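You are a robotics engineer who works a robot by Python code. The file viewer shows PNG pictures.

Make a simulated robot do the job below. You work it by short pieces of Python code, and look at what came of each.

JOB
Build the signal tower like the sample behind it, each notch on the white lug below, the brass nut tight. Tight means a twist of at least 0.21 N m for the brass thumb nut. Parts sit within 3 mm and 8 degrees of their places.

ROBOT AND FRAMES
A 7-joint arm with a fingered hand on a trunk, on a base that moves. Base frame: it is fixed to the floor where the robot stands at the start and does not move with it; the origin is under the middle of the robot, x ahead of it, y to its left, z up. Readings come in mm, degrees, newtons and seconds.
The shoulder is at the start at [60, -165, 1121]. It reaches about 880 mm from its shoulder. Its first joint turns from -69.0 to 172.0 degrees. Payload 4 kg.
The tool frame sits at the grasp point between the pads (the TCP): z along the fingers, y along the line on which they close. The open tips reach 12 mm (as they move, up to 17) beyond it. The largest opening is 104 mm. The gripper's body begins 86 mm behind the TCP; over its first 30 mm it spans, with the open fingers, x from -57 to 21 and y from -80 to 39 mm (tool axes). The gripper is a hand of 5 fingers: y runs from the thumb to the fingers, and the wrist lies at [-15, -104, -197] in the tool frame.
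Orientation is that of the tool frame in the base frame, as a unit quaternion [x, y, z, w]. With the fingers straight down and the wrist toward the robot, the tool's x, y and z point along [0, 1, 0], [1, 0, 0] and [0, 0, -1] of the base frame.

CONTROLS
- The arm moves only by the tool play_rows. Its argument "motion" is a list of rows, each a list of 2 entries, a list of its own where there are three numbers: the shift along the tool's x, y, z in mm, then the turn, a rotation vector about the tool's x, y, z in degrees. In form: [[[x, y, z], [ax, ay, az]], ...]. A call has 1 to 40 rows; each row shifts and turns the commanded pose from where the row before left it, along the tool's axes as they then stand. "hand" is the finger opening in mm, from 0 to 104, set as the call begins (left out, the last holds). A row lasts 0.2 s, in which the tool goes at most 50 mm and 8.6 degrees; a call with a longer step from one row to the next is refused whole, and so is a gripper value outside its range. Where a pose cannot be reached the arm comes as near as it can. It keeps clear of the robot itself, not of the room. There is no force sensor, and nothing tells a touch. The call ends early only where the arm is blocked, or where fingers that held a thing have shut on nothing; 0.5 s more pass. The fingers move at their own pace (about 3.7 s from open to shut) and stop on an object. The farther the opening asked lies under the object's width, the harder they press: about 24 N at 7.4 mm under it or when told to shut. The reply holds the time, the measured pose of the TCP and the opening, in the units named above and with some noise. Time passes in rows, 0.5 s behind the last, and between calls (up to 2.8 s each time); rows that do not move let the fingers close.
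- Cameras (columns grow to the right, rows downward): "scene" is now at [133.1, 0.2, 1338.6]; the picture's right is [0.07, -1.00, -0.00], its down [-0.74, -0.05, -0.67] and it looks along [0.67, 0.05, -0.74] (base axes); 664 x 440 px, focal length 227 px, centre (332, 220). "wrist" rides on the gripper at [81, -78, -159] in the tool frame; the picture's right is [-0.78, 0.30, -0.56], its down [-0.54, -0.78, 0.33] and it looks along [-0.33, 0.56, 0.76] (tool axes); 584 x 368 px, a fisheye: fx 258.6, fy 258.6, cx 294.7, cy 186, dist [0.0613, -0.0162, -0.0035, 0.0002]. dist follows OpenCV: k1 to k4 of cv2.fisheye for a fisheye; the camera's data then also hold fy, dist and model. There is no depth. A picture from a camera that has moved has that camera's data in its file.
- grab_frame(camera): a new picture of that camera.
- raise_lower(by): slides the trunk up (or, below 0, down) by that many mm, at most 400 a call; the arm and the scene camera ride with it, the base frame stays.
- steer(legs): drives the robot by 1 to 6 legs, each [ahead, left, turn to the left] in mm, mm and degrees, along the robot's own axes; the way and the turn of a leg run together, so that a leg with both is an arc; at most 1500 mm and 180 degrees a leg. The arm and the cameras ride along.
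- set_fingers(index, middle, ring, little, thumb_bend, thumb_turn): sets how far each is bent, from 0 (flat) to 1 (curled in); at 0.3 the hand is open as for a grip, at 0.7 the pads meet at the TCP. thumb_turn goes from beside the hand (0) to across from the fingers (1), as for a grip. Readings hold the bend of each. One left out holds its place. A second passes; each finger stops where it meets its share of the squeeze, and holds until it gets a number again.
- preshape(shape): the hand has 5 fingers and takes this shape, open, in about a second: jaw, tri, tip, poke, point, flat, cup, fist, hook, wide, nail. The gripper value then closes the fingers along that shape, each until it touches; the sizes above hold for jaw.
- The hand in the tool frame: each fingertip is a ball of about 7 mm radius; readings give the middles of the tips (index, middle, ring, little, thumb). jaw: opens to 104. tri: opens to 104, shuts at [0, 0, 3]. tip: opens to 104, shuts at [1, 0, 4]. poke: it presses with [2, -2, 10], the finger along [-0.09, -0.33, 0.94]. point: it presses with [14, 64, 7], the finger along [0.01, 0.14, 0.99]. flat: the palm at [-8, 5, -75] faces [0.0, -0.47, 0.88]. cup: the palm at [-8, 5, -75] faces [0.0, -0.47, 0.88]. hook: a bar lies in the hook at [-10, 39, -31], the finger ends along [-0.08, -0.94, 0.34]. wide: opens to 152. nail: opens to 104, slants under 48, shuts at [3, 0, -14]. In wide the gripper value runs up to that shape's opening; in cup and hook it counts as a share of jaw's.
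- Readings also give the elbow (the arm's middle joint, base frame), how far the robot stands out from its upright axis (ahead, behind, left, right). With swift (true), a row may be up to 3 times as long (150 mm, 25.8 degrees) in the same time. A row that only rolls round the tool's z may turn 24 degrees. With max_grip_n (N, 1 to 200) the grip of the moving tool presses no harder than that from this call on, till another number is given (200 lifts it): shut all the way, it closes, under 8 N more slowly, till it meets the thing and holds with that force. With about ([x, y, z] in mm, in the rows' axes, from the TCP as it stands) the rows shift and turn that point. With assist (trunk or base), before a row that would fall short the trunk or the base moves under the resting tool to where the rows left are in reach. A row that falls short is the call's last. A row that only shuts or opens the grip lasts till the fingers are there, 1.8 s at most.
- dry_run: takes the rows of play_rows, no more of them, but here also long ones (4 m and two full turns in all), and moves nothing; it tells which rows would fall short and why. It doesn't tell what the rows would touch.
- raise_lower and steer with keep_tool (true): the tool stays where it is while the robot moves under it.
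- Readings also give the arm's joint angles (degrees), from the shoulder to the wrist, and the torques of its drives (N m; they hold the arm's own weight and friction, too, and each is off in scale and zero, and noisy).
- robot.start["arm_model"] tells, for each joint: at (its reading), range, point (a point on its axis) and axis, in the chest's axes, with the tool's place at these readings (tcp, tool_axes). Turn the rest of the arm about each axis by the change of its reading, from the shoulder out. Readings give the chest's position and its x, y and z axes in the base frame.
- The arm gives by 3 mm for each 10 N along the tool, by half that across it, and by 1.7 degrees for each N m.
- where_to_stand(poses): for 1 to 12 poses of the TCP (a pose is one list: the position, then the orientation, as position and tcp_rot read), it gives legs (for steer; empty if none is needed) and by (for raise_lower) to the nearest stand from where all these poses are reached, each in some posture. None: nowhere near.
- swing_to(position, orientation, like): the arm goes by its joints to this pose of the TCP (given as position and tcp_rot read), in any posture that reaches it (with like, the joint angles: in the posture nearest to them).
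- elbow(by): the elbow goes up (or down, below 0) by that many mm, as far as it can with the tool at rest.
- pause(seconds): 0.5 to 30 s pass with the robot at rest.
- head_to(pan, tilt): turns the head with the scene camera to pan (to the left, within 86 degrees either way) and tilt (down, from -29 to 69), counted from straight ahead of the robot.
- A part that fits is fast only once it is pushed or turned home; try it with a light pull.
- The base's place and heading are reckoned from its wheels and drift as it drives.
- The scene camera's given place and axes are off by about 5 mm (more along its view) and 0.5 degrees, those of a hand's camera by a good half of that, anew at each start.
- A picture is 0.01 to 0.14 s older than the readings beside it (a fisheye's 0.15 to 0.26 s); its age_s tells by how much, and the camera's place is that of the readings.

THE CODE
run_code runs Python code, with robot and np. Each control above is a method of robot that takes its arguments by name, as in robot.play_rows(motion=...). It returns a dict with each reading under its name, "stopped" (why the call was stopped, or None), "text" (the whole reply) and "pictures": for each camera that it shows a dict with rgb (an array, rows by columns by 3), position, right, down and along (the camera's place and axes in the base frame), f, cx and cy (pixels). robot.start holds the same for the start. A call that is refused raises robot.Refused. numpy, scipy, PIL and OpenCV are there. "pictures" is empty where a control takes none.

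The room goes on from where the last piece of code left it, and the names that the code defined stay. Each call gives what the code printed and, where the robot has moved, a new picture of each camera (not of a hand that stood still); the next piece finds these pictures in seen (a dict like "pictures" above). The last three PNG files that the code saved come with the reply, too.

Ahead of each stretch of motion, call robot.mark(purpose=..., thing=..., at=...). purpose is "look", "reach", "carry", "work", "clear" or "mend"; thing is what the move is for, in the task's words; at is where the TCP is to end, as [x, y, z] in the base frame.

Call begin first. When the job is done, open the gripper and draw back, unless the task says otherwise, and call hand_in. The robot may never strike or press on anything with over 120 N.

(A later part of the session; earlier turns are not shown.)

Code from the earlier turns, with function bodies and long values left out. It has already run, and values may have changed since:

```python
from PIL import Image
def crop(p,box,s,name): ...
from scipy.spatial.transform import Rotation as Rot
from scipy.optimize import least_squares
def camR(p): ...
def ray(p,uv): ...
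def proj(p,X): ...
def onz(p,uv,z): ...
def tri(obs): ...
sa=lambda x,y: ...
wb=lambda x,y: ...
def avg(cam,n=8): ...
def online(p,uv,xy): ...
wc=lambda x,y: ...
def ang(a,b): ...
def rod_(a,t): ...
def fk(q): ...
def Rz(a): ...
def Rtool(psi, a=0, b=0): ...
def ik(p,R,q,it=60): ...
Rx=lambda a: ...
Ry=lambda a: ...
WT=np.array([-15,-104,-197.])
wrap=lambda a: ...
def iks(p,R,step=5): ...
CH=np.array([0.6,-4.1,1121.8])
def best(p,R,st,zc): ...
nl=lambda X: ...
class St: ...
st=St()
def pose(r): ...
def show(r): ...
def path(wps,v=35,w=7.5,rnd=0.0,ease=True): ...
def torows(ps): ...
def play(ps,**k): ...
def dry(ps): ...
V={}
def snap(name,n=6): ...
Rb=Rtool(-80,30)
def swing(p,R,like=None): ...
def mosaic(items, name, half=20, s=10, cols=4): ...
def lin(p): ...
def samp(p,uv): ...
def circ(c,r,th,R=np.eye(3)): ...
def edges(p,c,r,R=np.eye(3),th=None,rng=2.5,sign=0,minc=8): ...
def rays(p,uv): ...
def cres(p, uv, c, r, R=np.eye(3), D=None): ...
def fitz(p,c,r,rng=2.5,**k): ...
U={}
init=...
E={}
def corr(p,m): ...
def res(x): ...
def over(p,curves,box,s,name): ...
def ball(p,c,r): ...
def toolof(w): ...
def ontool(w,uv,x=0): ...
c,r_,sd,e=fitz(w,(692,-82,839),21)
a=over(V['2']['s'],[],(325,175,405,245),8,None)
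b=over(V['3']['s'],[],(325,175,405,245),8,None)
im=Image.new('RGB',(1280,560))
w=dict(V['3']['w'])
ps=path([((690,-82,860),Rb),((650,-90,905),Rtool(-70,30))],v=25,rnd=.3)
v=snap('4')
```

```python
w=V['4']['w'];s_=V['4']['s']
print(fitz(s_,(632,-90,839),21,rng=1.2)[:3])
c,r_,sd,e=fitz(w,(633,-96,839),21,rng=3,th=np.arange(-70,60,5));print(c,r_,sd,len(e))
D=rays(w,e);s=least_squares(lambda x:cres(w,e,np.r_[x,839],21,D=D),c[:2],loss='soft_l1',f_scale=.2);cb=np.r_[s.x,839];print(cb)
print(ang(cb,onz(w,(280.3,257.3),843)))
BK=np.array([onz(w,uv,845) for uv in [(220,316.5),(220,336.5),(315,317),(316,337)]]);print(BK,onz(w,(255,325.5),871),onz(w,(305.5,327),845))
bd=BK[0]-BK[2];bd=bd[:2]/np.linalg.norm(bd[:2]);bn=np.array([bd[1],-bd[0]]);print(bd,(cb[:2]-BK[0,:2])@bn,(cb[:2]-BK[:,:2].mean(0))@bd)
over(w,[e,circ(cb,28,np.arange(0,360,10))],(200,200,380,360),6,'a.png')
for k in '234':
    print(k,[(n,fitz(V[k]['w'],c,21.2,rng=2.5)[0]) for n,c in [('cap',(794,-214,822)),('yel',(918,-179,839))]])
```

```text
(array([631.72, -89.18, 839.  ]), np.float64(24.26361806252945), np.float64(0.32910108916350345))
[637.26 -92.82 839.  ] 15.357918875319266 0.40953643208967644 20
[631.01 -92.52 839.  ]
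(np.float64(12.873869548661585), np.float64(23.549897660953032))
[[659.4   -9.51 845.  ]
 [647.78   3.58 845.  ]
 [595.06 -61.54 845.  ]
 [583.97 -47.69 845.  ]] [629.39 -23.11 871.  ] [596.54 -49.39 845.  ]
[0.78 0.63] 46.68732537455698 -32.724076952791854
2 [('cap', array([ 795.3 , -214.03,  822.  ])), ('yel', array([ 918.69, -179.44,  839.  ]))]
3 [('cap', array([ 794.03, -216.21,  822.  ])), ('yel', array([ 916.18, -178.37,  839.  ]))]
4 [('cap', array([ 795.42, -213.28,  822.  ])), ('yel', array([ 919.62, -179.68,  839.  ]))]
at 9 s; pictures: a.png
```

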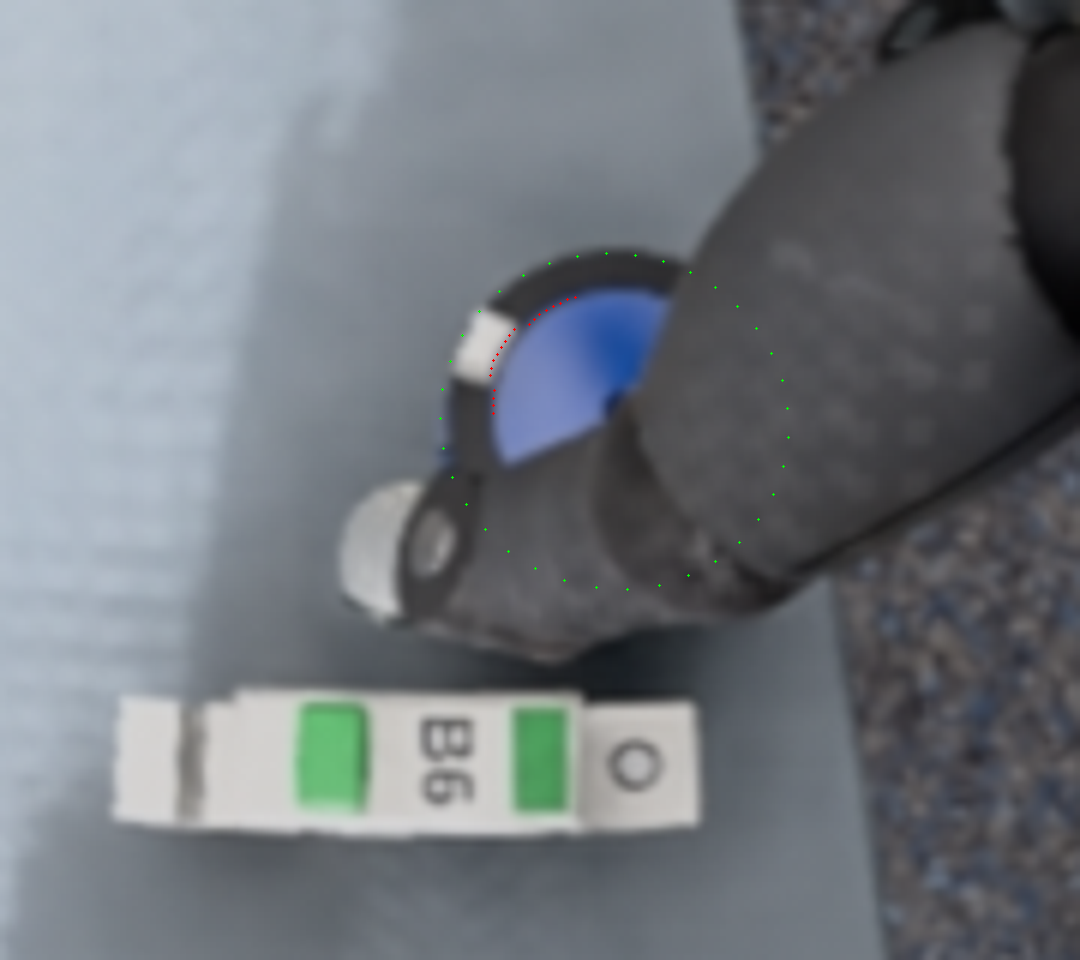

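```python
def segd(a,b,c,d):
    s=np.linspace(0,1,30)[:,None];A=a+(b-a)*s;B=c+(d-c)*s
    return np.linalg.norm(A[:,None]-B[None],axis=2).min()
for zc in (1122,1180):
  for sd_ in [(90,-560,0),(90,-640,0),(90,-700,0),(70,-640,15),(70,-700,15)]:
    out=[]
    for p,ps,a in [((596,-563,1065),138,30),((596,-563,884),138,30),((596,-563,1065),100,30),((555,-747,827),113,30),((501,-316,827),42,30),((443,-692,815),120,10)]:
        m,q,e=best(p,Rtool(ps,a),sd_,zc);e=Rz(sd_[2])@e+[sd_[0],sd_[1],zc];Wr=np.array(p)+Rtool(ps,a)@WT
        out.append((round(m),round(segd(e,Wr,np.array([596,-563,850.]),np.array([596,-563,1022.])))))
        if len(out)==1:q1=q
    print(zc,sd_,out,q1.round(),'nut',[round(best((596,-563,1020),Rtool(ps,0),sd_,zc)[0]) for ps in range(-60,181,30)])
```

```text
1122 (90, -560, 0) [(0, 180), (9, 95), (17, 244), (22, 257), (37, 107), (33, 203)] [0. 0. 0. 0. 0. 0. 0.] nut [21, 30, 28, 29, 37, 46, 29, 17, 9]
1122 (90, -640, 0) [(0, 180), (4, 83), (19, 245), (23, 257), (24, 107), (33, 203)] [0. 0. 0. 0. 0. 0. 0.] nut [20, 29, 36, 35, 41, 47, 32, 17, 6]
1122 (90, -700, 0) [(0, 181), (0, 47), (19, 244), (25, 257), (14, 110), (36, 203)] [0. 0. 0. 0. 0. 0. 0.] nut [12, 21, 31, 41, 44, 42, 34, 19, 2]
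1122 (70, -640, 15) [(0, 181), (10, 102), (21, 247), (24, 257), (42, 98), (29, 203)] [0. 0. 0. 0. 0. 0. 0.] nut [18, 27, 30, 29, 35, 47, 34, 19, 10]
1122 (70, -700, 15) [(0, 182), (6, 91), (22, 248), (27, 257), (32, 100), (31, 203)] [0. 0. 0. 0. 0. 0. 0.] nut [20, 26, 35, 35, 40, 51, 36, 19, 7]
1180 (90, -560, 0) [(1, 233), (12, 97), (20, 250), (24, 257), (37, 115), (38, 203)] [ 108.    2. -127.   45.  161. -114.  -90.] nut [23, 31, 26, 27, 35, 47, 33, 22, 12]
1180 (90, -640, 0) [(0, 195), (0, 55), (23, 251), (26, 257), (23, 111), (38, 203)] [0. 0. 0. 0. 0. 0. 0.] nut [19, 28, 34, 33, 39, 51, 36, 22, 12]
1180 (90, -700, 0) [(0, 196), (0, 58), (23, 250), (27, 257), (13, 114), (40, 203)] [0. 0. 0. 0. 0. 0. 0.] nut [11, 20, 32, 39, 44, 43, 35, 23, 8]
1180 (70, -640, 15) [(4, 235), (12, 103), (25, 252), (27, 257), (41, 106), (33, 203)] [ 107.   11. -126.   45.  160. -111.  -83.] nut [21, 26, 28, 27, 33, 45, 38, 24, 13]
1180 (70, -700, 15) [(0, 196), (0, 57), (26, 252), (29, 257), (31, 104), (35, 203)] [0. 0. 0. 0. 0. 0. 0.] nut [19, 24, 35, 33, 38, 49, 40, 23, 13]
at 9 s; pictures: none, as the robot has not moved
```

```python
w=V['4']['w']
e=edges(w,(630,-93.5,839),21,th=np.r_[np.arange(-70,-5,5),np.arange(35,55,5)],rng=2);D=rays(w,e)
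e2=edges(w,(630,-93.5,839),28,th=np.r_[np.arange(-70,-5,5)],rng=2);D2=rays(w,e2)
s=least_squares(lambda x:np.r_[cres(w,e,np.r_[x,839],21,D=D),cres(w,e2,np.r_[x,839],28,D=D2)],cb[:2],loss='soft_l1',f_scale=.2);cb=np.r_[s.x,839];print(cb,ang(cb,onz(w,(280.3,257.3),843)))
print('ring PIP',ontool(w,(354,204),-19)[0],Rtool(0,30)@ontool(w,(354,204),-19)[0])
TH=[((0,-44.5,3),8.5),((0,-44,-24),10.5),((0,-40,-40),11),((0,-30,-51),14)]
for psi in(-15,-20,-25):
    R=Rtool(psi,30);pg=np.r_[cb[:2],829]-1.3*Rz(psi)[:,1];o=[]
    for t,rr in TH:
        X=pg+R@t;u=(X[:2]-BK[:,:2].mean(0))@bd;vv=(X[:2]-BK[:,:2].mean(0))@bn
        o.append(round(min(np.linalg.norm([max(abs(u)-hu,0),max(abs(vv)-9,0),max(X[2]-hz,0)]) for hu,hz in[(42,846),(23,868)])-rr,1))
    print(psi,o,[(round(a[0]),a[1].round()) for a in iks(pg-CH,R,10) if a[1][5]<0][:1])
for sd_ in [(90,-480,0),(90,-520,0),(70,-560,10),(70,-600,10),(50,-560,0),(120,-520,0)]:
    out=[]
    for p,ps,a in [((596,-563,884),140,30),((596,-563,980),120,30),((596,-563,1065),100,30),((555,-747,827),105,30),((501,-316,827),35,30),((443,-692,815),120,10)]:
        m,q,e=best(p,Rtool(ps,a),sd_,1122);e=Rz(sd_[2])@e+[sd_[0],sd_[1],1122];Wr=np.array(p)+Rtool(ps,a)@WT
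        out.append((round(m),round(segd(e,Wr,np.array([596,-563,850.]),np.array([596,-563,1022.])))))
        if len(out)==1:q1=q
    print(sd_,out,q1.round())
```

```text
[630.44 -93.78 839.  ] (np.float64(15.472418342775953), np.float64(24.406329407775758))
ring PIP [-19.    23.95 -39.89] [ 23.95 -36.4   25.04]
-15 [np.float64(12.6), np.float64(24.2), np.float64(35.1), np.float64(42.6)] [(45, array([ 74.,  49., -90.,  99.,  43., -43.,  94.]))]
-20 [np.float64(8.7), np.float64(20.4), np.float64(31.8), np.float64(39.9)] [(44, array([ 73.,  48., -90., 100.,  38., -48., 102.]))]
-25 [np.float64(4.8), np.float64(16.6), np.float64(28.4), np.float64(37.1)] [(43, array([  84.,   46., -104.,  101.,   35.,  -48.,  116.]))]
(90, -480, 0) [(10, 94), (10, 171), (14, 240), (19, 268), (31, 120), (36, 203)] [ 100.    9. -135.   52.  154. -104. -102.]
(90, -520, 0) [(10, 94), (10, 172), (15, 242), (21, 272), (35, 119), (34, 203)] [  98.    5. -132.   48.  154. -105.  -99.]
(70, -560, 10) [(11, 97), (13, 174), (17, 242), (23, 272), (37, 114), (32, 203)] [  97.   13. -128.   48.  152. -104.  -95.]
(70, -600, 10) [(9, 94), (13, 174), (18, 244), (25, 272), (42, 116), (31, 203)] [  95.    8. -124.   42.  151. -106.  -93.]
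(50, -560, 0) [(0, 44), (2, 156), (10, 238), (18, 271), (37, 130), (39, 203)] [0. 0. 0. 0. 0. 0. 0.]
(120, -520, 0) [(14, 106), (14, 177), (17, 242), (25, 272), (30, 107), (28, 203)] [  98.   11. -123.   61.  147. -101.  -91.]
at 9 s; pictures: none, as the robot has not moved
```

```python
Rb=Rtool(-22,30)
robot.mark(purpose='reach',thing='blue module',at=[629,-93,829])
ps=path([((626,-101,868),Rb)],v=25,w=7.5);dry(ps)
r=play(ps,hand=74)
v=snap('5');w=v['w']
c,r_,sd,e=fitz(w,cb,21,rng=3);E['5','blue2']=e;U['5','blue2']=proj(w,c);print(c,r_,sd,len(e),toolof(w)[0])
over(w,[e],(170,100,400,330),5,'a.png');
```

```text
every row is in reach
fingertips at the last pose, as now bent (base frame): [[674.0, -110.0, 869.0], [668.0, -124.0, 860.0], [600.0, -144.0, 903.0], [595.0, -156.0, 904.0], [581.0, -81.0, 865.0]]
t 11.4 stopped None p [ 626.3 -100.3  866.6] dp [ 0.3  0.7 -1.4] dr [-0.25 -0.22 -0.01] w 72.9
  q [81.2, 49.8, -93.9, 104.9, 41.5, -52.2, 105.0] tq [11.23, -0.14, 4.69, 1.14, -0.47, 0.43, -0.04] elb [290.6, -412.5, 1083.4] chest [2.7, -3.4, 1121.7] xyh [4.7, 0.4, -0.1]
[633.53 -91.04 839.  ] 20.920940401833548 0.1041680530678992 45 [ 627.1  -101.52  867.6 ]
at 11 s; pictures: scene, wrist, a.png
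```

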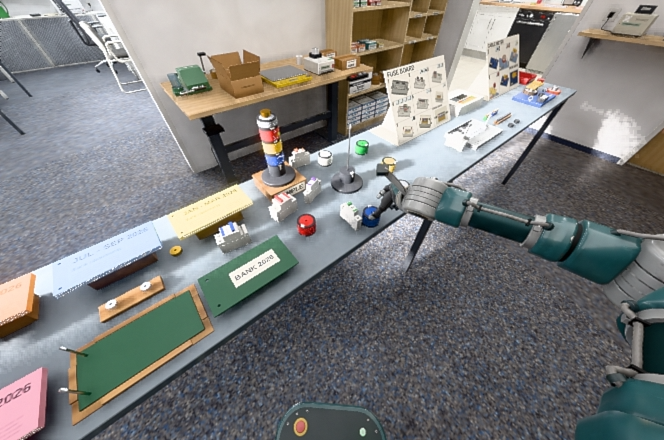

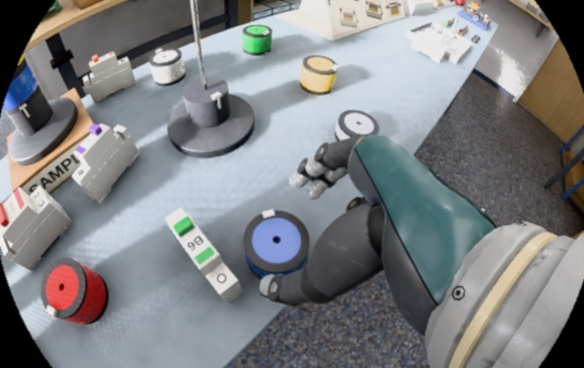

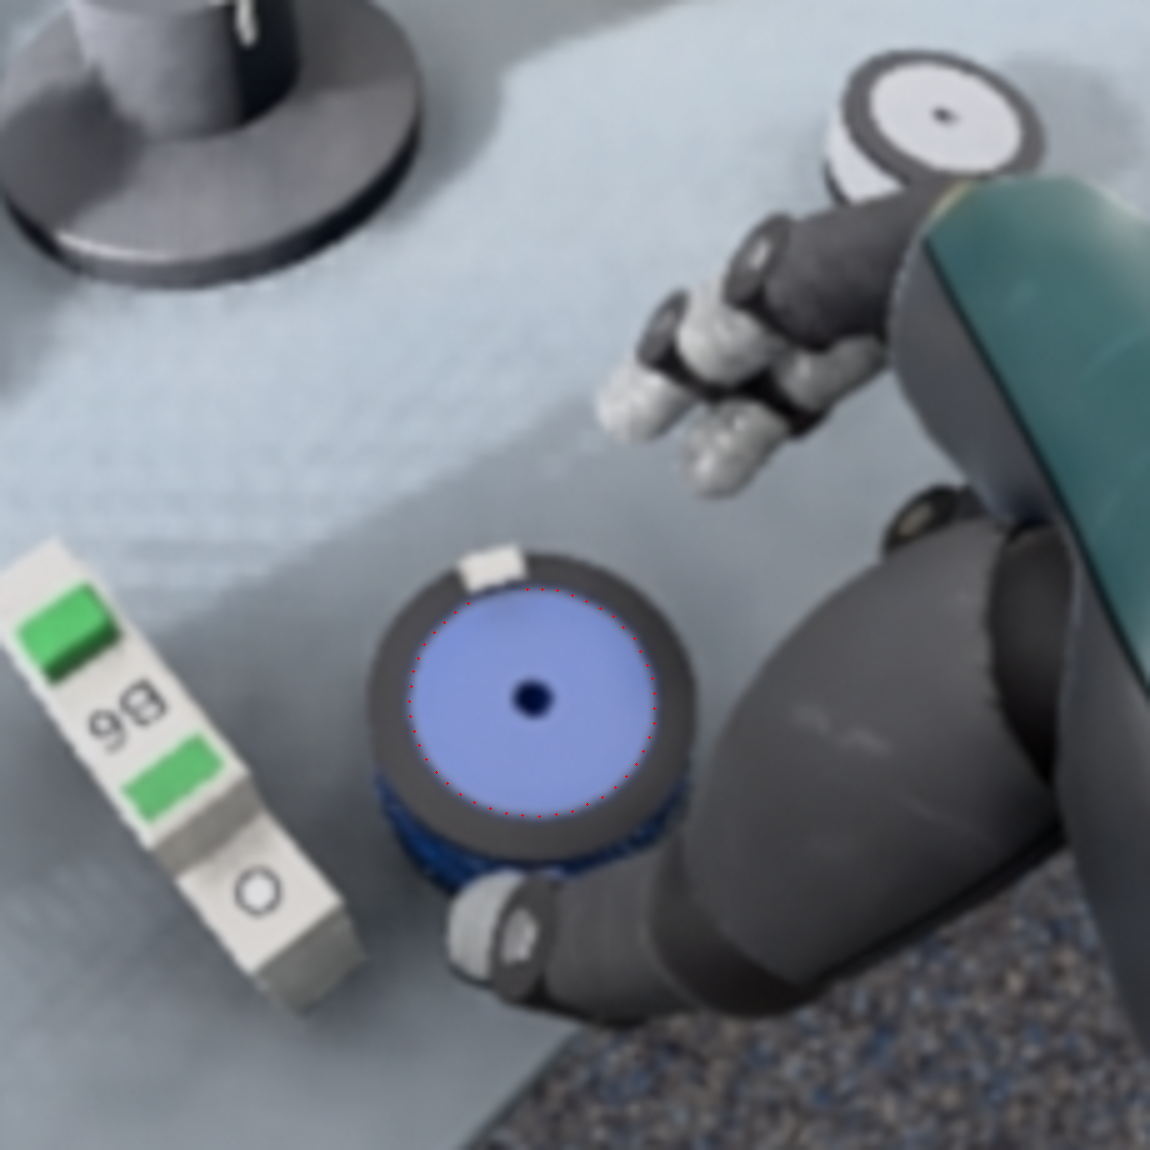

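```python
G0=dict(blue=(692,-81,839),blue2=(632,-92,839),cap=(795,-211,822),yel=(918,-175,839),green=(1047,-75,839),white=(951,80,839),red=(583,108,839))
vis={'0':'blue cap yel','1':'blue cap yel green white red','2':'blue cap yel green white','3':'cap yel green','4':'cap yel green white','5':'blue2 cap yel green white red'}
init['3']=dict(cap=(264,102),yel=(166,80),green=(58.5,98.5));init['4']=dict(cap=(258,131.5),yel=(183,102),green=(96.5,106),white=(36,197.5))
init['5']=dict(blue2=(276,239.5),cap=(358.3,122.5),yel=(320.5,63.5),green=(257,30.5),white=(163.5,56),red=(59,289))
tiles=[]
for k in vis:
    w=V[k]['w']
    for n in vis[k].split():
        c,r_,sd,e=fitz(w,onz(w,init[k][n],G0[n][2]),21,rng=1.5,sign=-1)
        E[k,n]=e;U[k,n]=proj(w,c)
        if k>'2':print(k,n,c,round(r_,2),round(sd,2),len(e))
names=list(G0);ks=list(vis)
def corr2(p,m,intr):
    q=corr(p,m[:6]);q['f']=p['f']*(1+intr[0]/100);q['fy']=p['fy']*(1+intr[0]/100);q['cx']=p['cx']+intr[1];q['cy']=p['cy']+intr[2];q['dist']=p['dist']+np.array([intr[3]/100,0,0,0]);return q
def res(x,si,sv):
    m=x[:6];P=x[12:26].reshape(-1,2);pv=x[26:].reshape(-1,6)
    out=[m[:3]/3,m[3:]/.3,x[6:10]/si,(pv/sv).ravel()]
    for j,k in enumerate(ks):
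        w=corr2(V[k]['w'],m+pv[j],x[6:10])
        for n in vis[k].split(): out.append((proj(w,np.r_[P[names.index(n)],x[11] if n=='cap' else x[10]])-U[k,n])/.15)
    return np.concatenate(out)
x0=np.r_[np.zeros(10),839,822,np.ravel([G0[n][:2] for n in names]),np.zeros(36)]
for si,sv in [(1e-3,[.3]*3+[.08]*3),(np.array([1,2,2,1]),[.3]*3+[.08]*3),(1e-3,[1]*3+[.2]*3),(np.array([1,2,2,1]),[1]*3+[.2]*3)]:
    s=least_squares(res,x0,args=(si,np.array(sv)));print('cost',s.cost,s.x[:12],'\n sd',np.sqrt(np.diag(np.linalg.inv(s.jac.T@s.jac)))[:12],'\n',s.x[12:26]);print(s.x[26:].reshape(-1,6),np.std(s.fun[46:])*.15)
```

```text
3 cap [ 794.04 -216.22  822.  ] 21.3 0.15 48
3 yel [ 912.52 -179.44  839.  ] 23.86 0.57 31
3 green [1041.72  -75.52  839.  ] 20.99 0.29 42
4 cap [ 795.43 -213.28  822.  ] 21.22 0.11 48
4 yel [ 917.17 -176.49  839.  ] 21.36 0.21 44
4 green [1043.98  -74.28  839.  ] 21.03 0.16 41
4 white [947.36  79.21 839.  ] 21.22 0.16 48
5 blue2 [633.5  -91.04 839.  ] 20.9 0.14 48
5 cap [ 800.2  -209.62  822.  ] 21.21 0.11 48
5 yel [ 923.   -172.04  839.  ] 21.39 0.19 43
5 green [1051.09  -68.45  839.  ] 20.97 0.28 42
5 white [954.    86.05 839.  ] 21.86 0.19 48
5 red [583.27 108.05 839.  ] 21.08 0.24 46
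cost 145.24571778548108 [ -0.69   0.29  -3.63  -0.44   0.25   0.11   0.    -0.    -0.    -0.   841.98 826.34] 
 sd [0.75 1.38 1.74 0.09 0.11 0.13 0.   0.   0.   0.   2.42 2.45] 
 [ 688.88  -79.87  628.9   -90.74  790.32 -208.67  910.77 -173.82 1037.33  -73.07  944.19   79.51  581.18  108.74]
[[ 0.03 -0.02 -0.14  0.03 -0.02  0.01]
 [-0.17  0.11  0.44 -0.06  0.03  0.02]
 [ 0.83  0.   -0.13  0.08  0.09 -0.59]
 [-0.78  0.09 -0.25  0.01 -0.19  0.09]
 [ 0.   -0.22  0.15  0.04  0.02  0.11]
 [ 0.08  0.04 -0.11 -0.13  0.09  0.37]] 0.2701807864820871
cost 135.78543443537765 [ -1.51  -1.13  -4.66   0.05  -0.27   0.26  -0.02  -3.    -3.18   0.03 842.42 827.02] 
 sd [0.97 1.48 2.09 0.21 0.2  0.14 0.42 1.09 1.05 0.22 2.56 2.62] 
 [ 689.25  -79.61  629.23  -90.32  790.2  -208.84  911.26 -174.48 1038.03  -73.56  944.71   79.76  580.71  109.33]
[[-0.02 -0.04 -0.11  0.02 -0.06 -0.  ]
 [-0.06  0.03  0.41 -0.04  0.02  0.03]
 [ 0.81  0.08 -0.18  0.08  0.1  -0.52]
 [-0.79  0.11 -0.18 -0.02 -0.18  0.12]
 [-0.01 -0.26  0.17  0.05  0.02  0.14]
 [ 0.06  0.07 -0.16 -0.09  0.08  0.25]] 0.2698941392050995
cost 78.20904256865666 [ -0.26   1.5   -0.92  -0.29   0.19   0.03   0.    -0.    -0.     0.   841.37 825.09] 
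 sd [1.33 1.97 2.45 0.14 0.16 0.22 0.   0.   0.   0.   3.46 3.5 ] 
 [ 688.18  -81.26  628.49  -91.36  790.02 -208.89  909.25 -173.62 1034.77  -73.3   941.27   77.98  581.01  105.62]
[[ 0.27 -0.21 -0.22  0.02 -0.07 -0.06]
 [-0.21  0.3   1.35 -0.09 -0.03 -0.  ]
 [ 2.24 -0.91  0.5   0.02 -0.1  -0.72]
 [-2.52  0.88 -1.83  0.06  0.12  0.31]
 [ 0.27 -0.36  0.54  0.01 -0.02  0.11]
 [-0.08  0.47 -0.44 -0.15  0.18  0.38]] 0.21704219256270182
cost 77.3783145301251 [ -0.4    1.18  -1.08  -0.1    0.08   0.1    0.03  -0.67  -1.34   0.07 840.99 824.82] 
 sd [1.46 2.02 2.54 0.23 0.23 0.22 0.59 1.25 1.19 0.27 3.55 3.6 ] 
 [ 688.25  -81.23  628.57  -91.33  789.89 -209.02  909.34 -173.91 1034.72  -73.54  941.26   77.88  580.85  105.7 ]
[[ 0.2  -0.26 -0.25  0.03 -0.11 -0.06]
 [-0.08  0.21  1.34 -0.08 -0.05  0.  ]
 [ 2.18 -0.84  0.45  0.04 -0.09 -0.7 ]
 [-2.52  0.84 -1.78  0.06  0.12  0.34]
 [ 0.26 -0.38  0.54  0.03 -0.02  0.12]
 [-0.09  0.57 -0.42 -0.11  0.18  0.34]] 0.21801750113693466
at 11 s; pictures: none, as the robot has not moved
```

```python
ps=path([((629.5,-93,848),Rb),((629.5,-91.3,829),Rb)],v=16,rnd=.3)
r=play(ps)
v=snap('6');w=v['w']
c,r_,sd,e=fitz(w,(633,-91,839),21,rng=3,sign=-1);E['6','blue2']=e;U['6','blue2']=proj(w,c);p,R=toolof(w);print(c,r_,sd,len(e),p,Rz(-22).T@(c-p))
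over(w,[e]+[ball(w,p+R@np.array(t),7) for t in np.array(r['fingertips'])[[0,1,4]]],(170,100,400,330),5,'a.png');
```

```text
t 12.5 stopped None p [629.7 -90.1 829.4] dp [0.2 1.2 0.4] dr [ 0.08  0.   -0.12] w 72.9
  q [77.9, 47.2, -95.7, 102.0, 36.4, -49.7, 108.7] tq [11.83, 0.27, 4.77, 1.36, -0.57, 0.22, 0.03] elb [300.2, -399.7, 1064.7] chest [2.6, -3.6, 1120.5] xyh [4.7, 0.4, -0.1]
[632.35 -91.57 839.  ] 20.839873432632572 0.14330299598796184 48 [629.74 -92.01 829.92] [2.26 1.38 9.08]
at 13 s; pictures: scene, wrist, a.png
```

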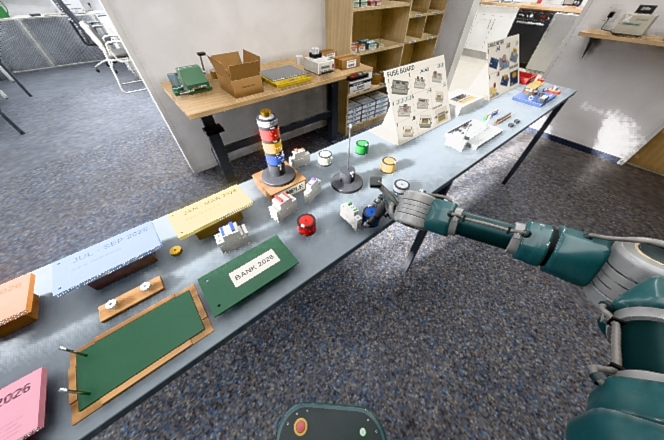

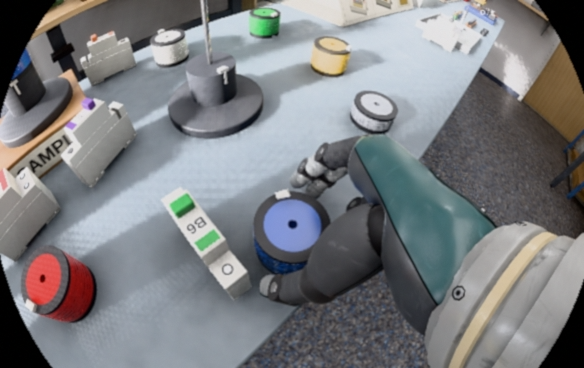

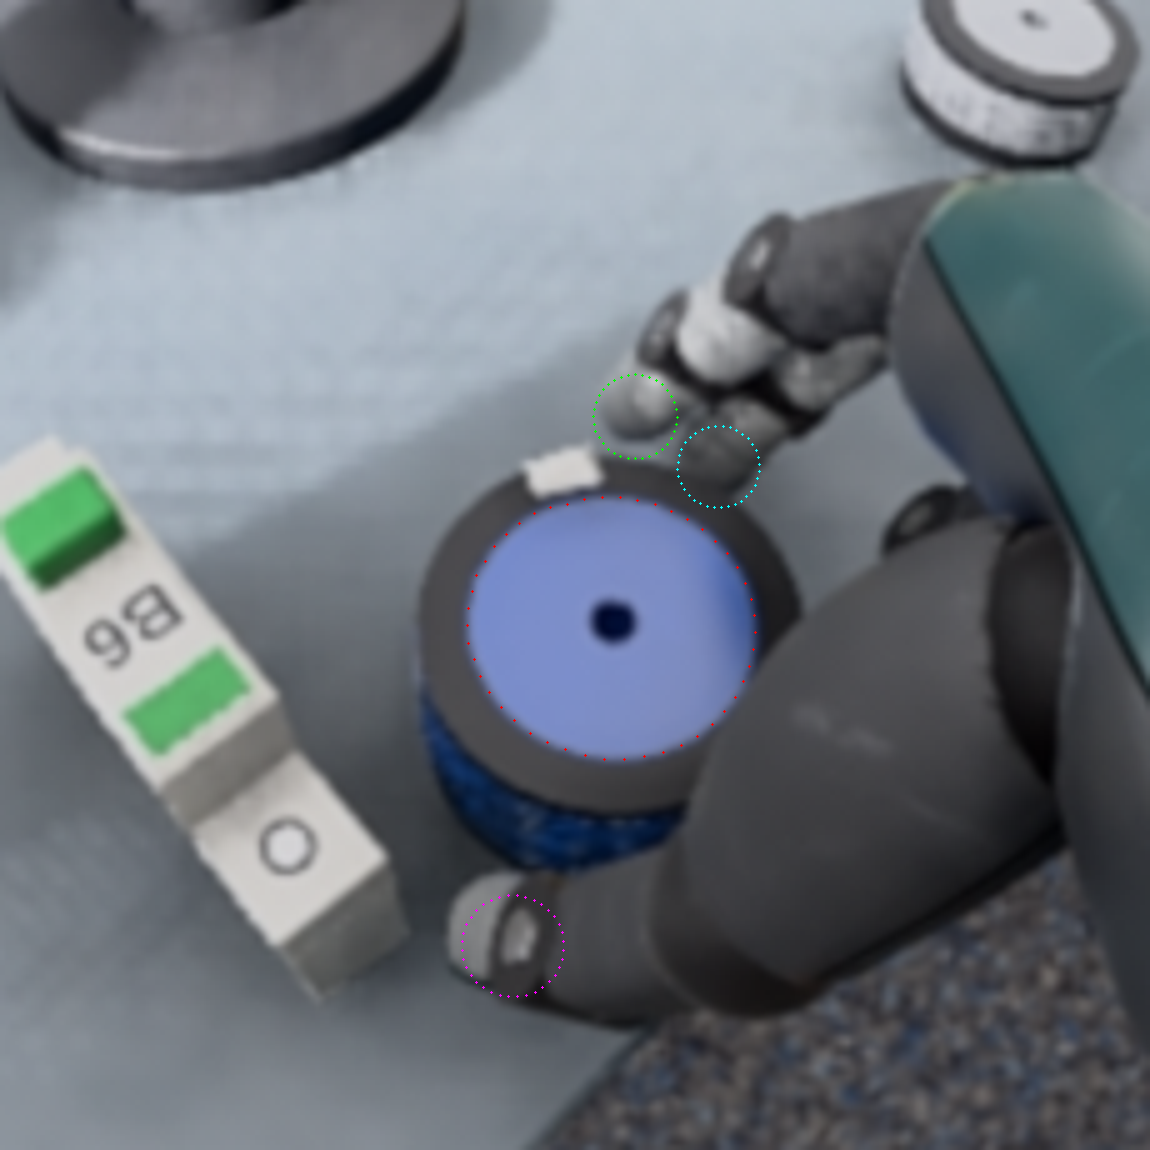

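```python
def grip(hand,n=1,**k):
    r=robot.play_rows(motion=[[[0,0,0],[0,0,0]]]*n,hand=hand,**k);show(r);print(r['fingertips']);return r
r=grip(0,max_grip_n=12)
v=snap('7');w=v['w']
c,r_,sd,e=fitz(w,(633,-91,839),21,rng=3,sign=-1);p,R=toolof(w);print(c,r_,sd,len(e),p,Rz(-22).T@(c-p))
over(w,[e],(170,100,400,330),5,'a.png');
print(Rot.from_matrix(camR(w)@camR(V['6']['w']).T).as_rotvec(degrees=True),w['position']-V['6']['w']['position'])
for k in '67': print([proj(V[k]['w'],fitz(V[k]['w'],onz(V[k]['w'],uv,z),21,rng=1.5,sign=-1)[0]) for uv,z in[((376,103),822),((333,45),839),((42,277),839)]])
```

```text
t 14.4 stopped None p [629.9 -90.7 828.8] dp [ 0.4  0.6 -0.2] dr [-0.09  0.06 -0.19] w 48.2
  q [77.8, 47.2, -95.7, 102.0, 36.3, -49.7, 108.8] tq [11.96, -0.29, 4.73, 1.68, -0.54, 0.33, 0.01] elb [300.2, -399.7, 1064.7] chest [2.5, -3.6, 1120.5] xyh [4.7, 0.4, -0.1]
[[9.1, 30.2, 4.1], [-8.8, 30.9, 4.3], [-25.7, -7.2, -60.2], [-36.7, -6.3, -65.7], [0.1, -31.9, 2.5]]
[633.96 -93.19 839.  ] 21.087559624480523 0.2154094805809859 48 [629.58 -92.13 829.42] [4.46 0.66 9.58]
[-0.05  0.01 -0.05] [-0.1  0.1 -0.5]
[array([376.34, 103.49]), array([332.66,  43.87]), array([ 42.05, 278.03])]
[array([377.03, 101.76]), array([334.82,  43.19]), array([ 40.05, 276.85])]
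at 14 s; pictures: scene, wrist, a.png
```

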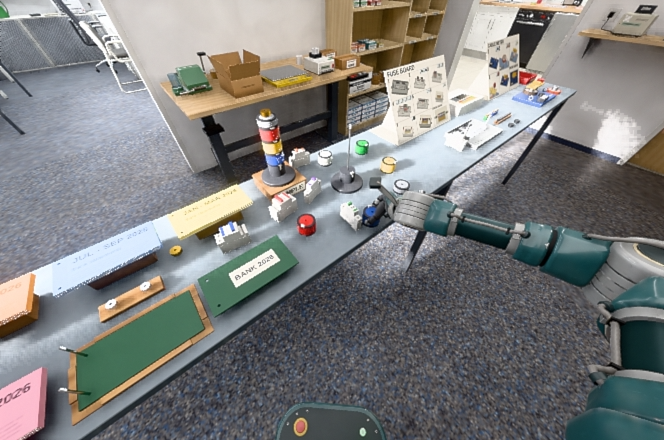

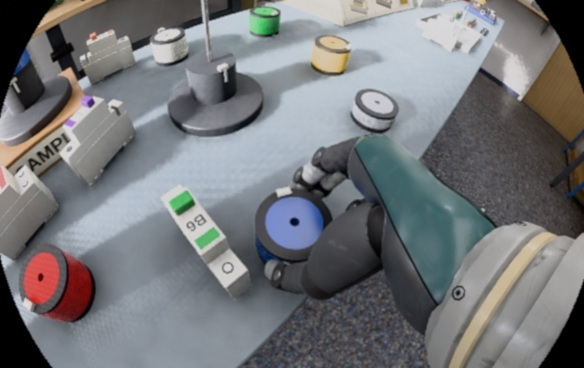

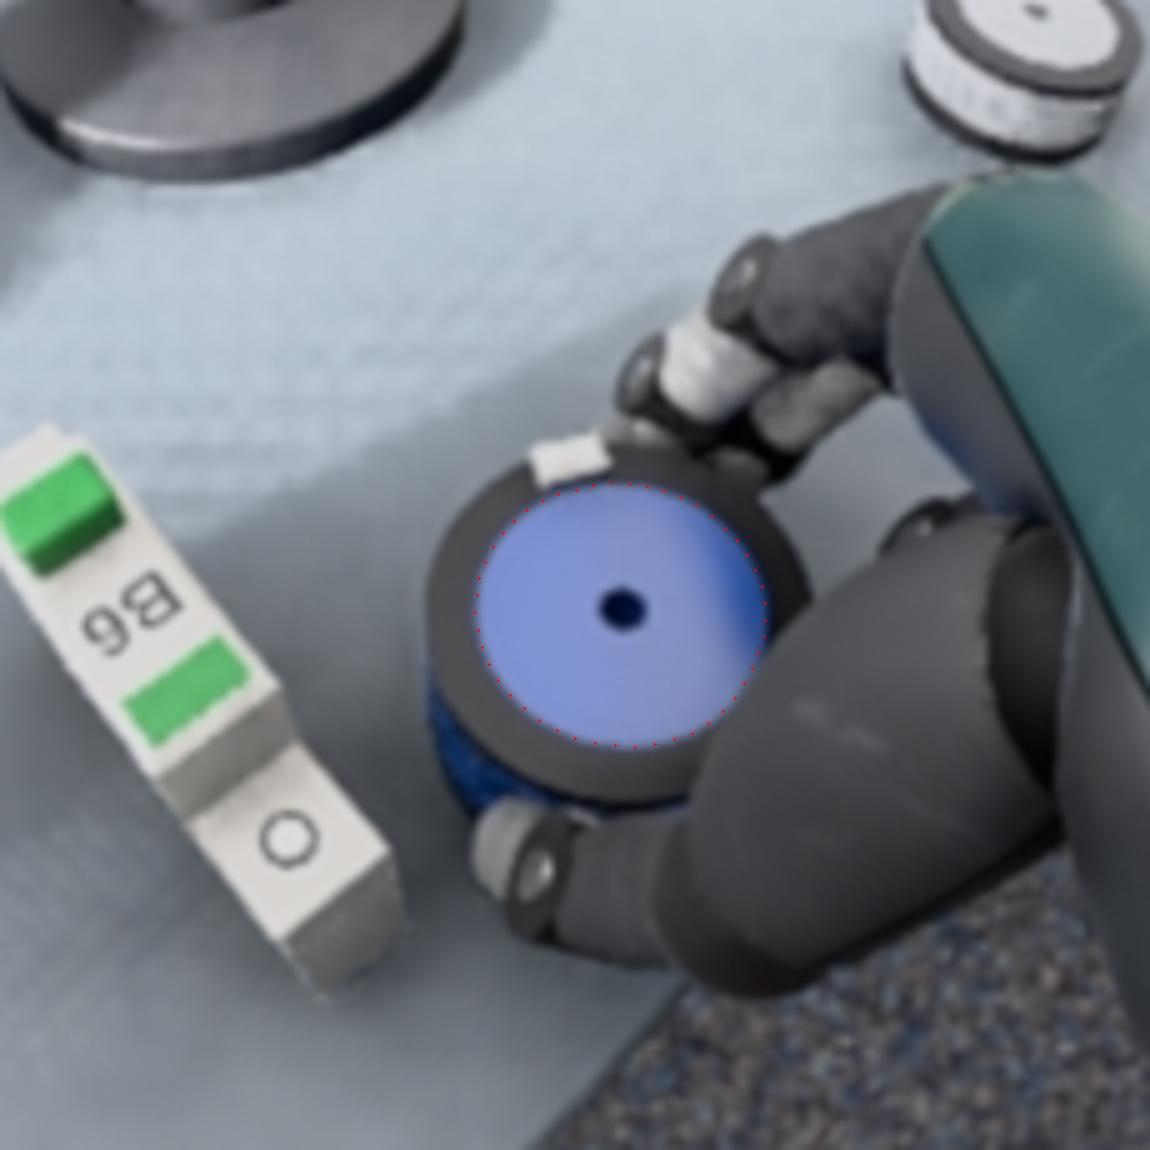

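```python
robot.mark(purpose='carry',thing='blue module',at=[820,-9,885])
ps=path([((629.5,-95,885),Rb),((540,-130,985),Rtool(10,30)),((410,-140,1070),Rtool(50,30))],v=35,w=7.5,rnd=.5);dry(ps);print(len(ps))
```

```text
every row is in reach
fingertips at the last pose, as now bent (base frame): [[422.0, -111.0, 1071.0], [435.0, -120.0, 1062.0], [445.0, -179.0, 1109.0], [455.0, -187.0, 1109.0], [389.0, -164.0, 1067.0]]
13
at 14 s; pictures: scene, wrist
```

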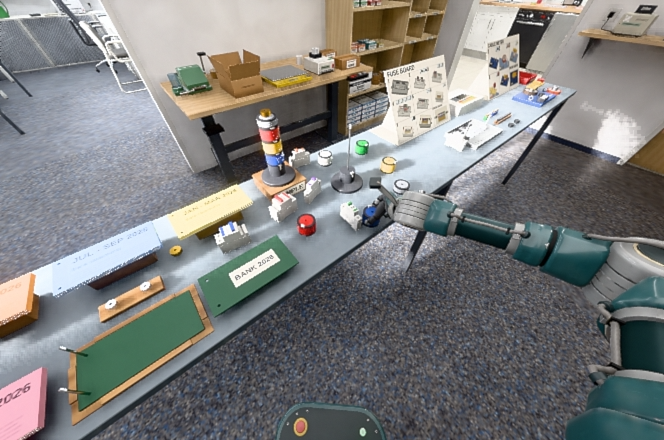

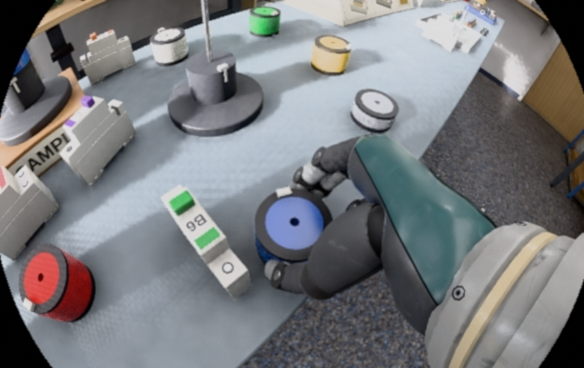

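```python
r=play(ps)
v=snap('8');w=v['w']
over(w,[],(170,100,400,330),5,'a.png');
u=proj(v['s'],st.p).astype(int);over(v['s'],[],(u[0]-50,u[1]-60,u[0]+60,u[1]+40),9,'b.png');
```

```text
t 17.5 stopped None p [ 410.3 -140.5 1071.1] dp [ 0.3 -0.5  1.1] dr [0.27 0.14 0.09] w 47.8
  q [99.0, 71.3, -80.1, 111.7, 130.3, -70.7, 1.3] tq [8.14, -2.31, 4.25, -0.69, 0.86, 0.59, -0.01] elb [186.9, -479.7, 1144.2] chest [1.9, -3.9, 1120.2] xyh [4.7, 0.4, -0.1]
at 18 s; pictures: scene, wrist, a.png, b.png
```

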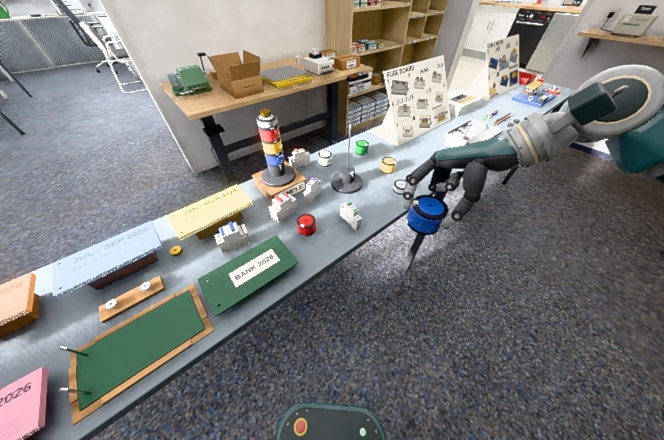

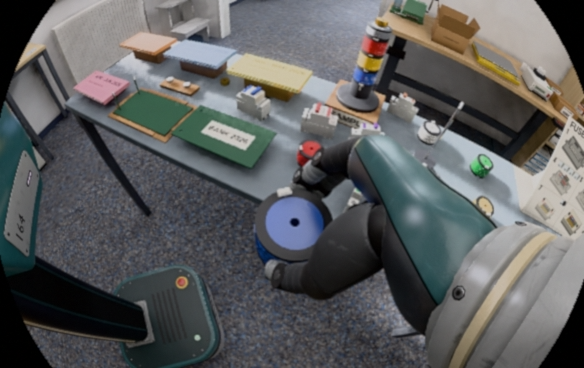

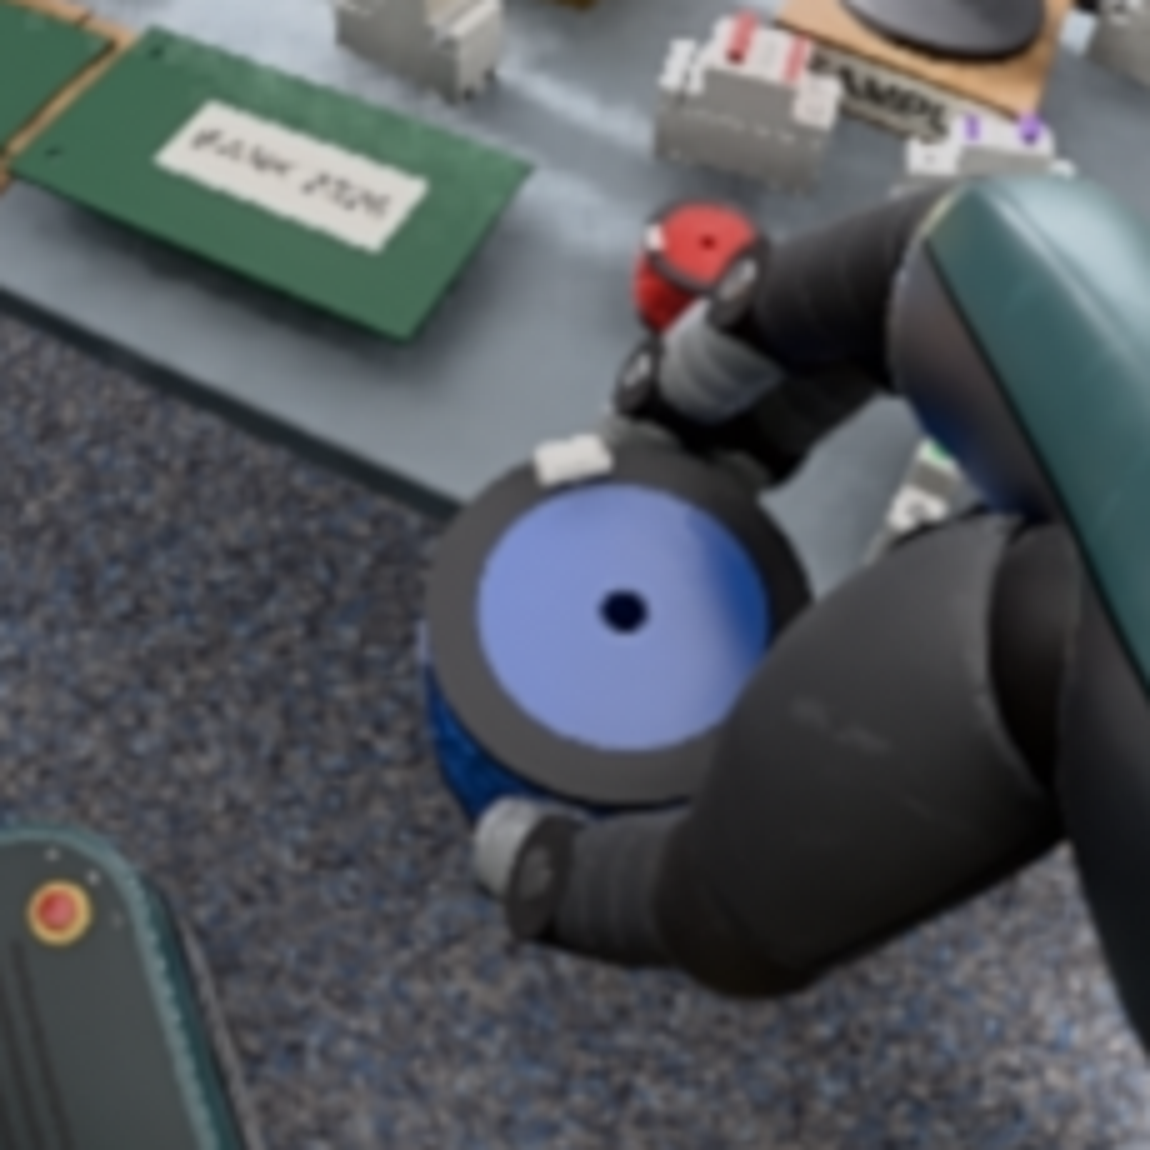

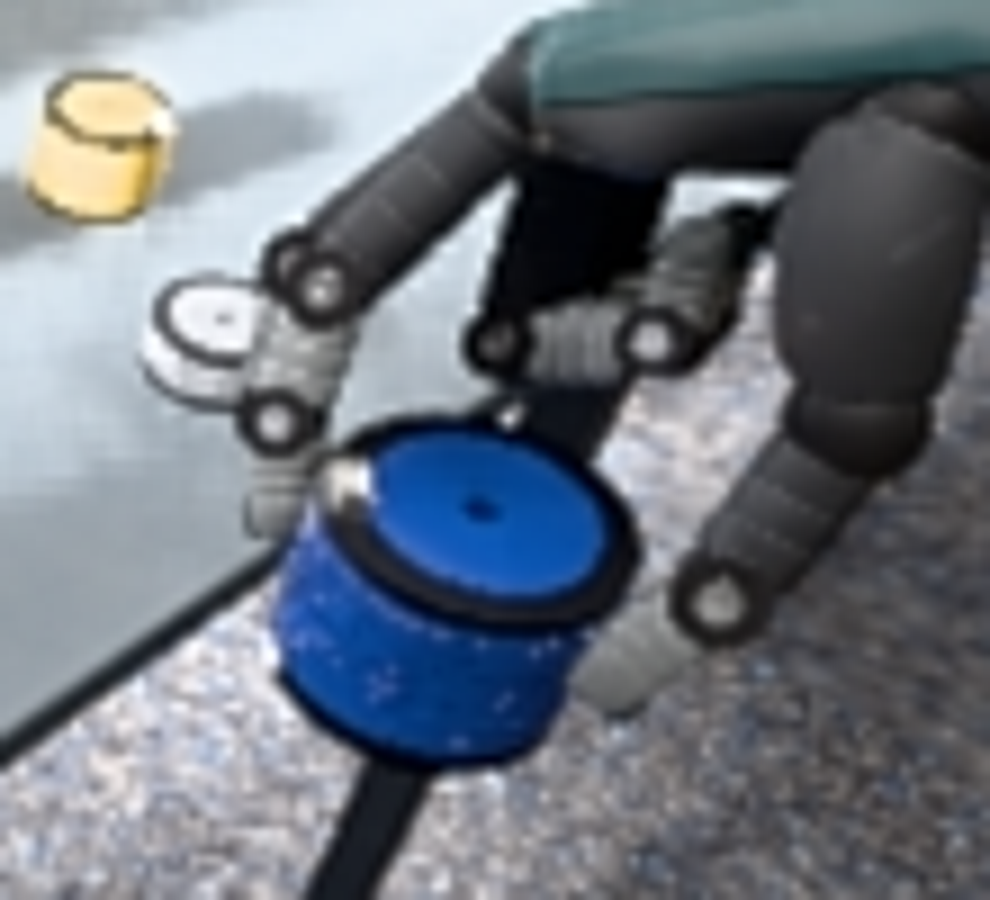

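```python
def legto(x,y,h):
    x0,y0,h0=st.r['robot x, y, heading'];th=wrap(h-h0);d=Rz(-h0-th/2)@[x-x0,y-y0,0];d/=np.sinc(th/360);return [float(d[0]),float(d[1]),float(th)]
def drive(legs):
    a=st.r['robot x, y, heading'];r=robot.steer(legs=legs);b=r['robot x, y, heading'];D=Rz(b[2]-a[2])
    st.p=D@(st.p-[a[0],a[1],0])+[b[0],b[1],0];st.R=D@st.R;return show(r)
lg=legto(459,-311,47.8);print(lg)
r=drive([lg])
v=snap('9');crop(v['w'],(0,0,584,368),2,'a.png');crop(v['s'],(160,60,500,320),4,'b.png')
```

```text
[298.2019883154473, -482.4288109543873, 47.900000000000006]
t 21.3 stopped None p [ 823.5 -110.1 1071.5] dp [-0.65  1.8   1.5 ] dr [0.11 0.22 0.19] w 47.8
  q [99.0, 71.1, -80.1, 111.8, 130.2, -70.6, 1.6] tq [8.05, -2.26, 4.09, -0.76, 0.83, 0.56, -0.02] elb [919.6, -506.5, 1143.9] chest [444.7, -314.7, 1120.5] xyh [444.7, -311.9, 46.8]
at 21 s; pictures: scene, wrist, a.png, b.png
```

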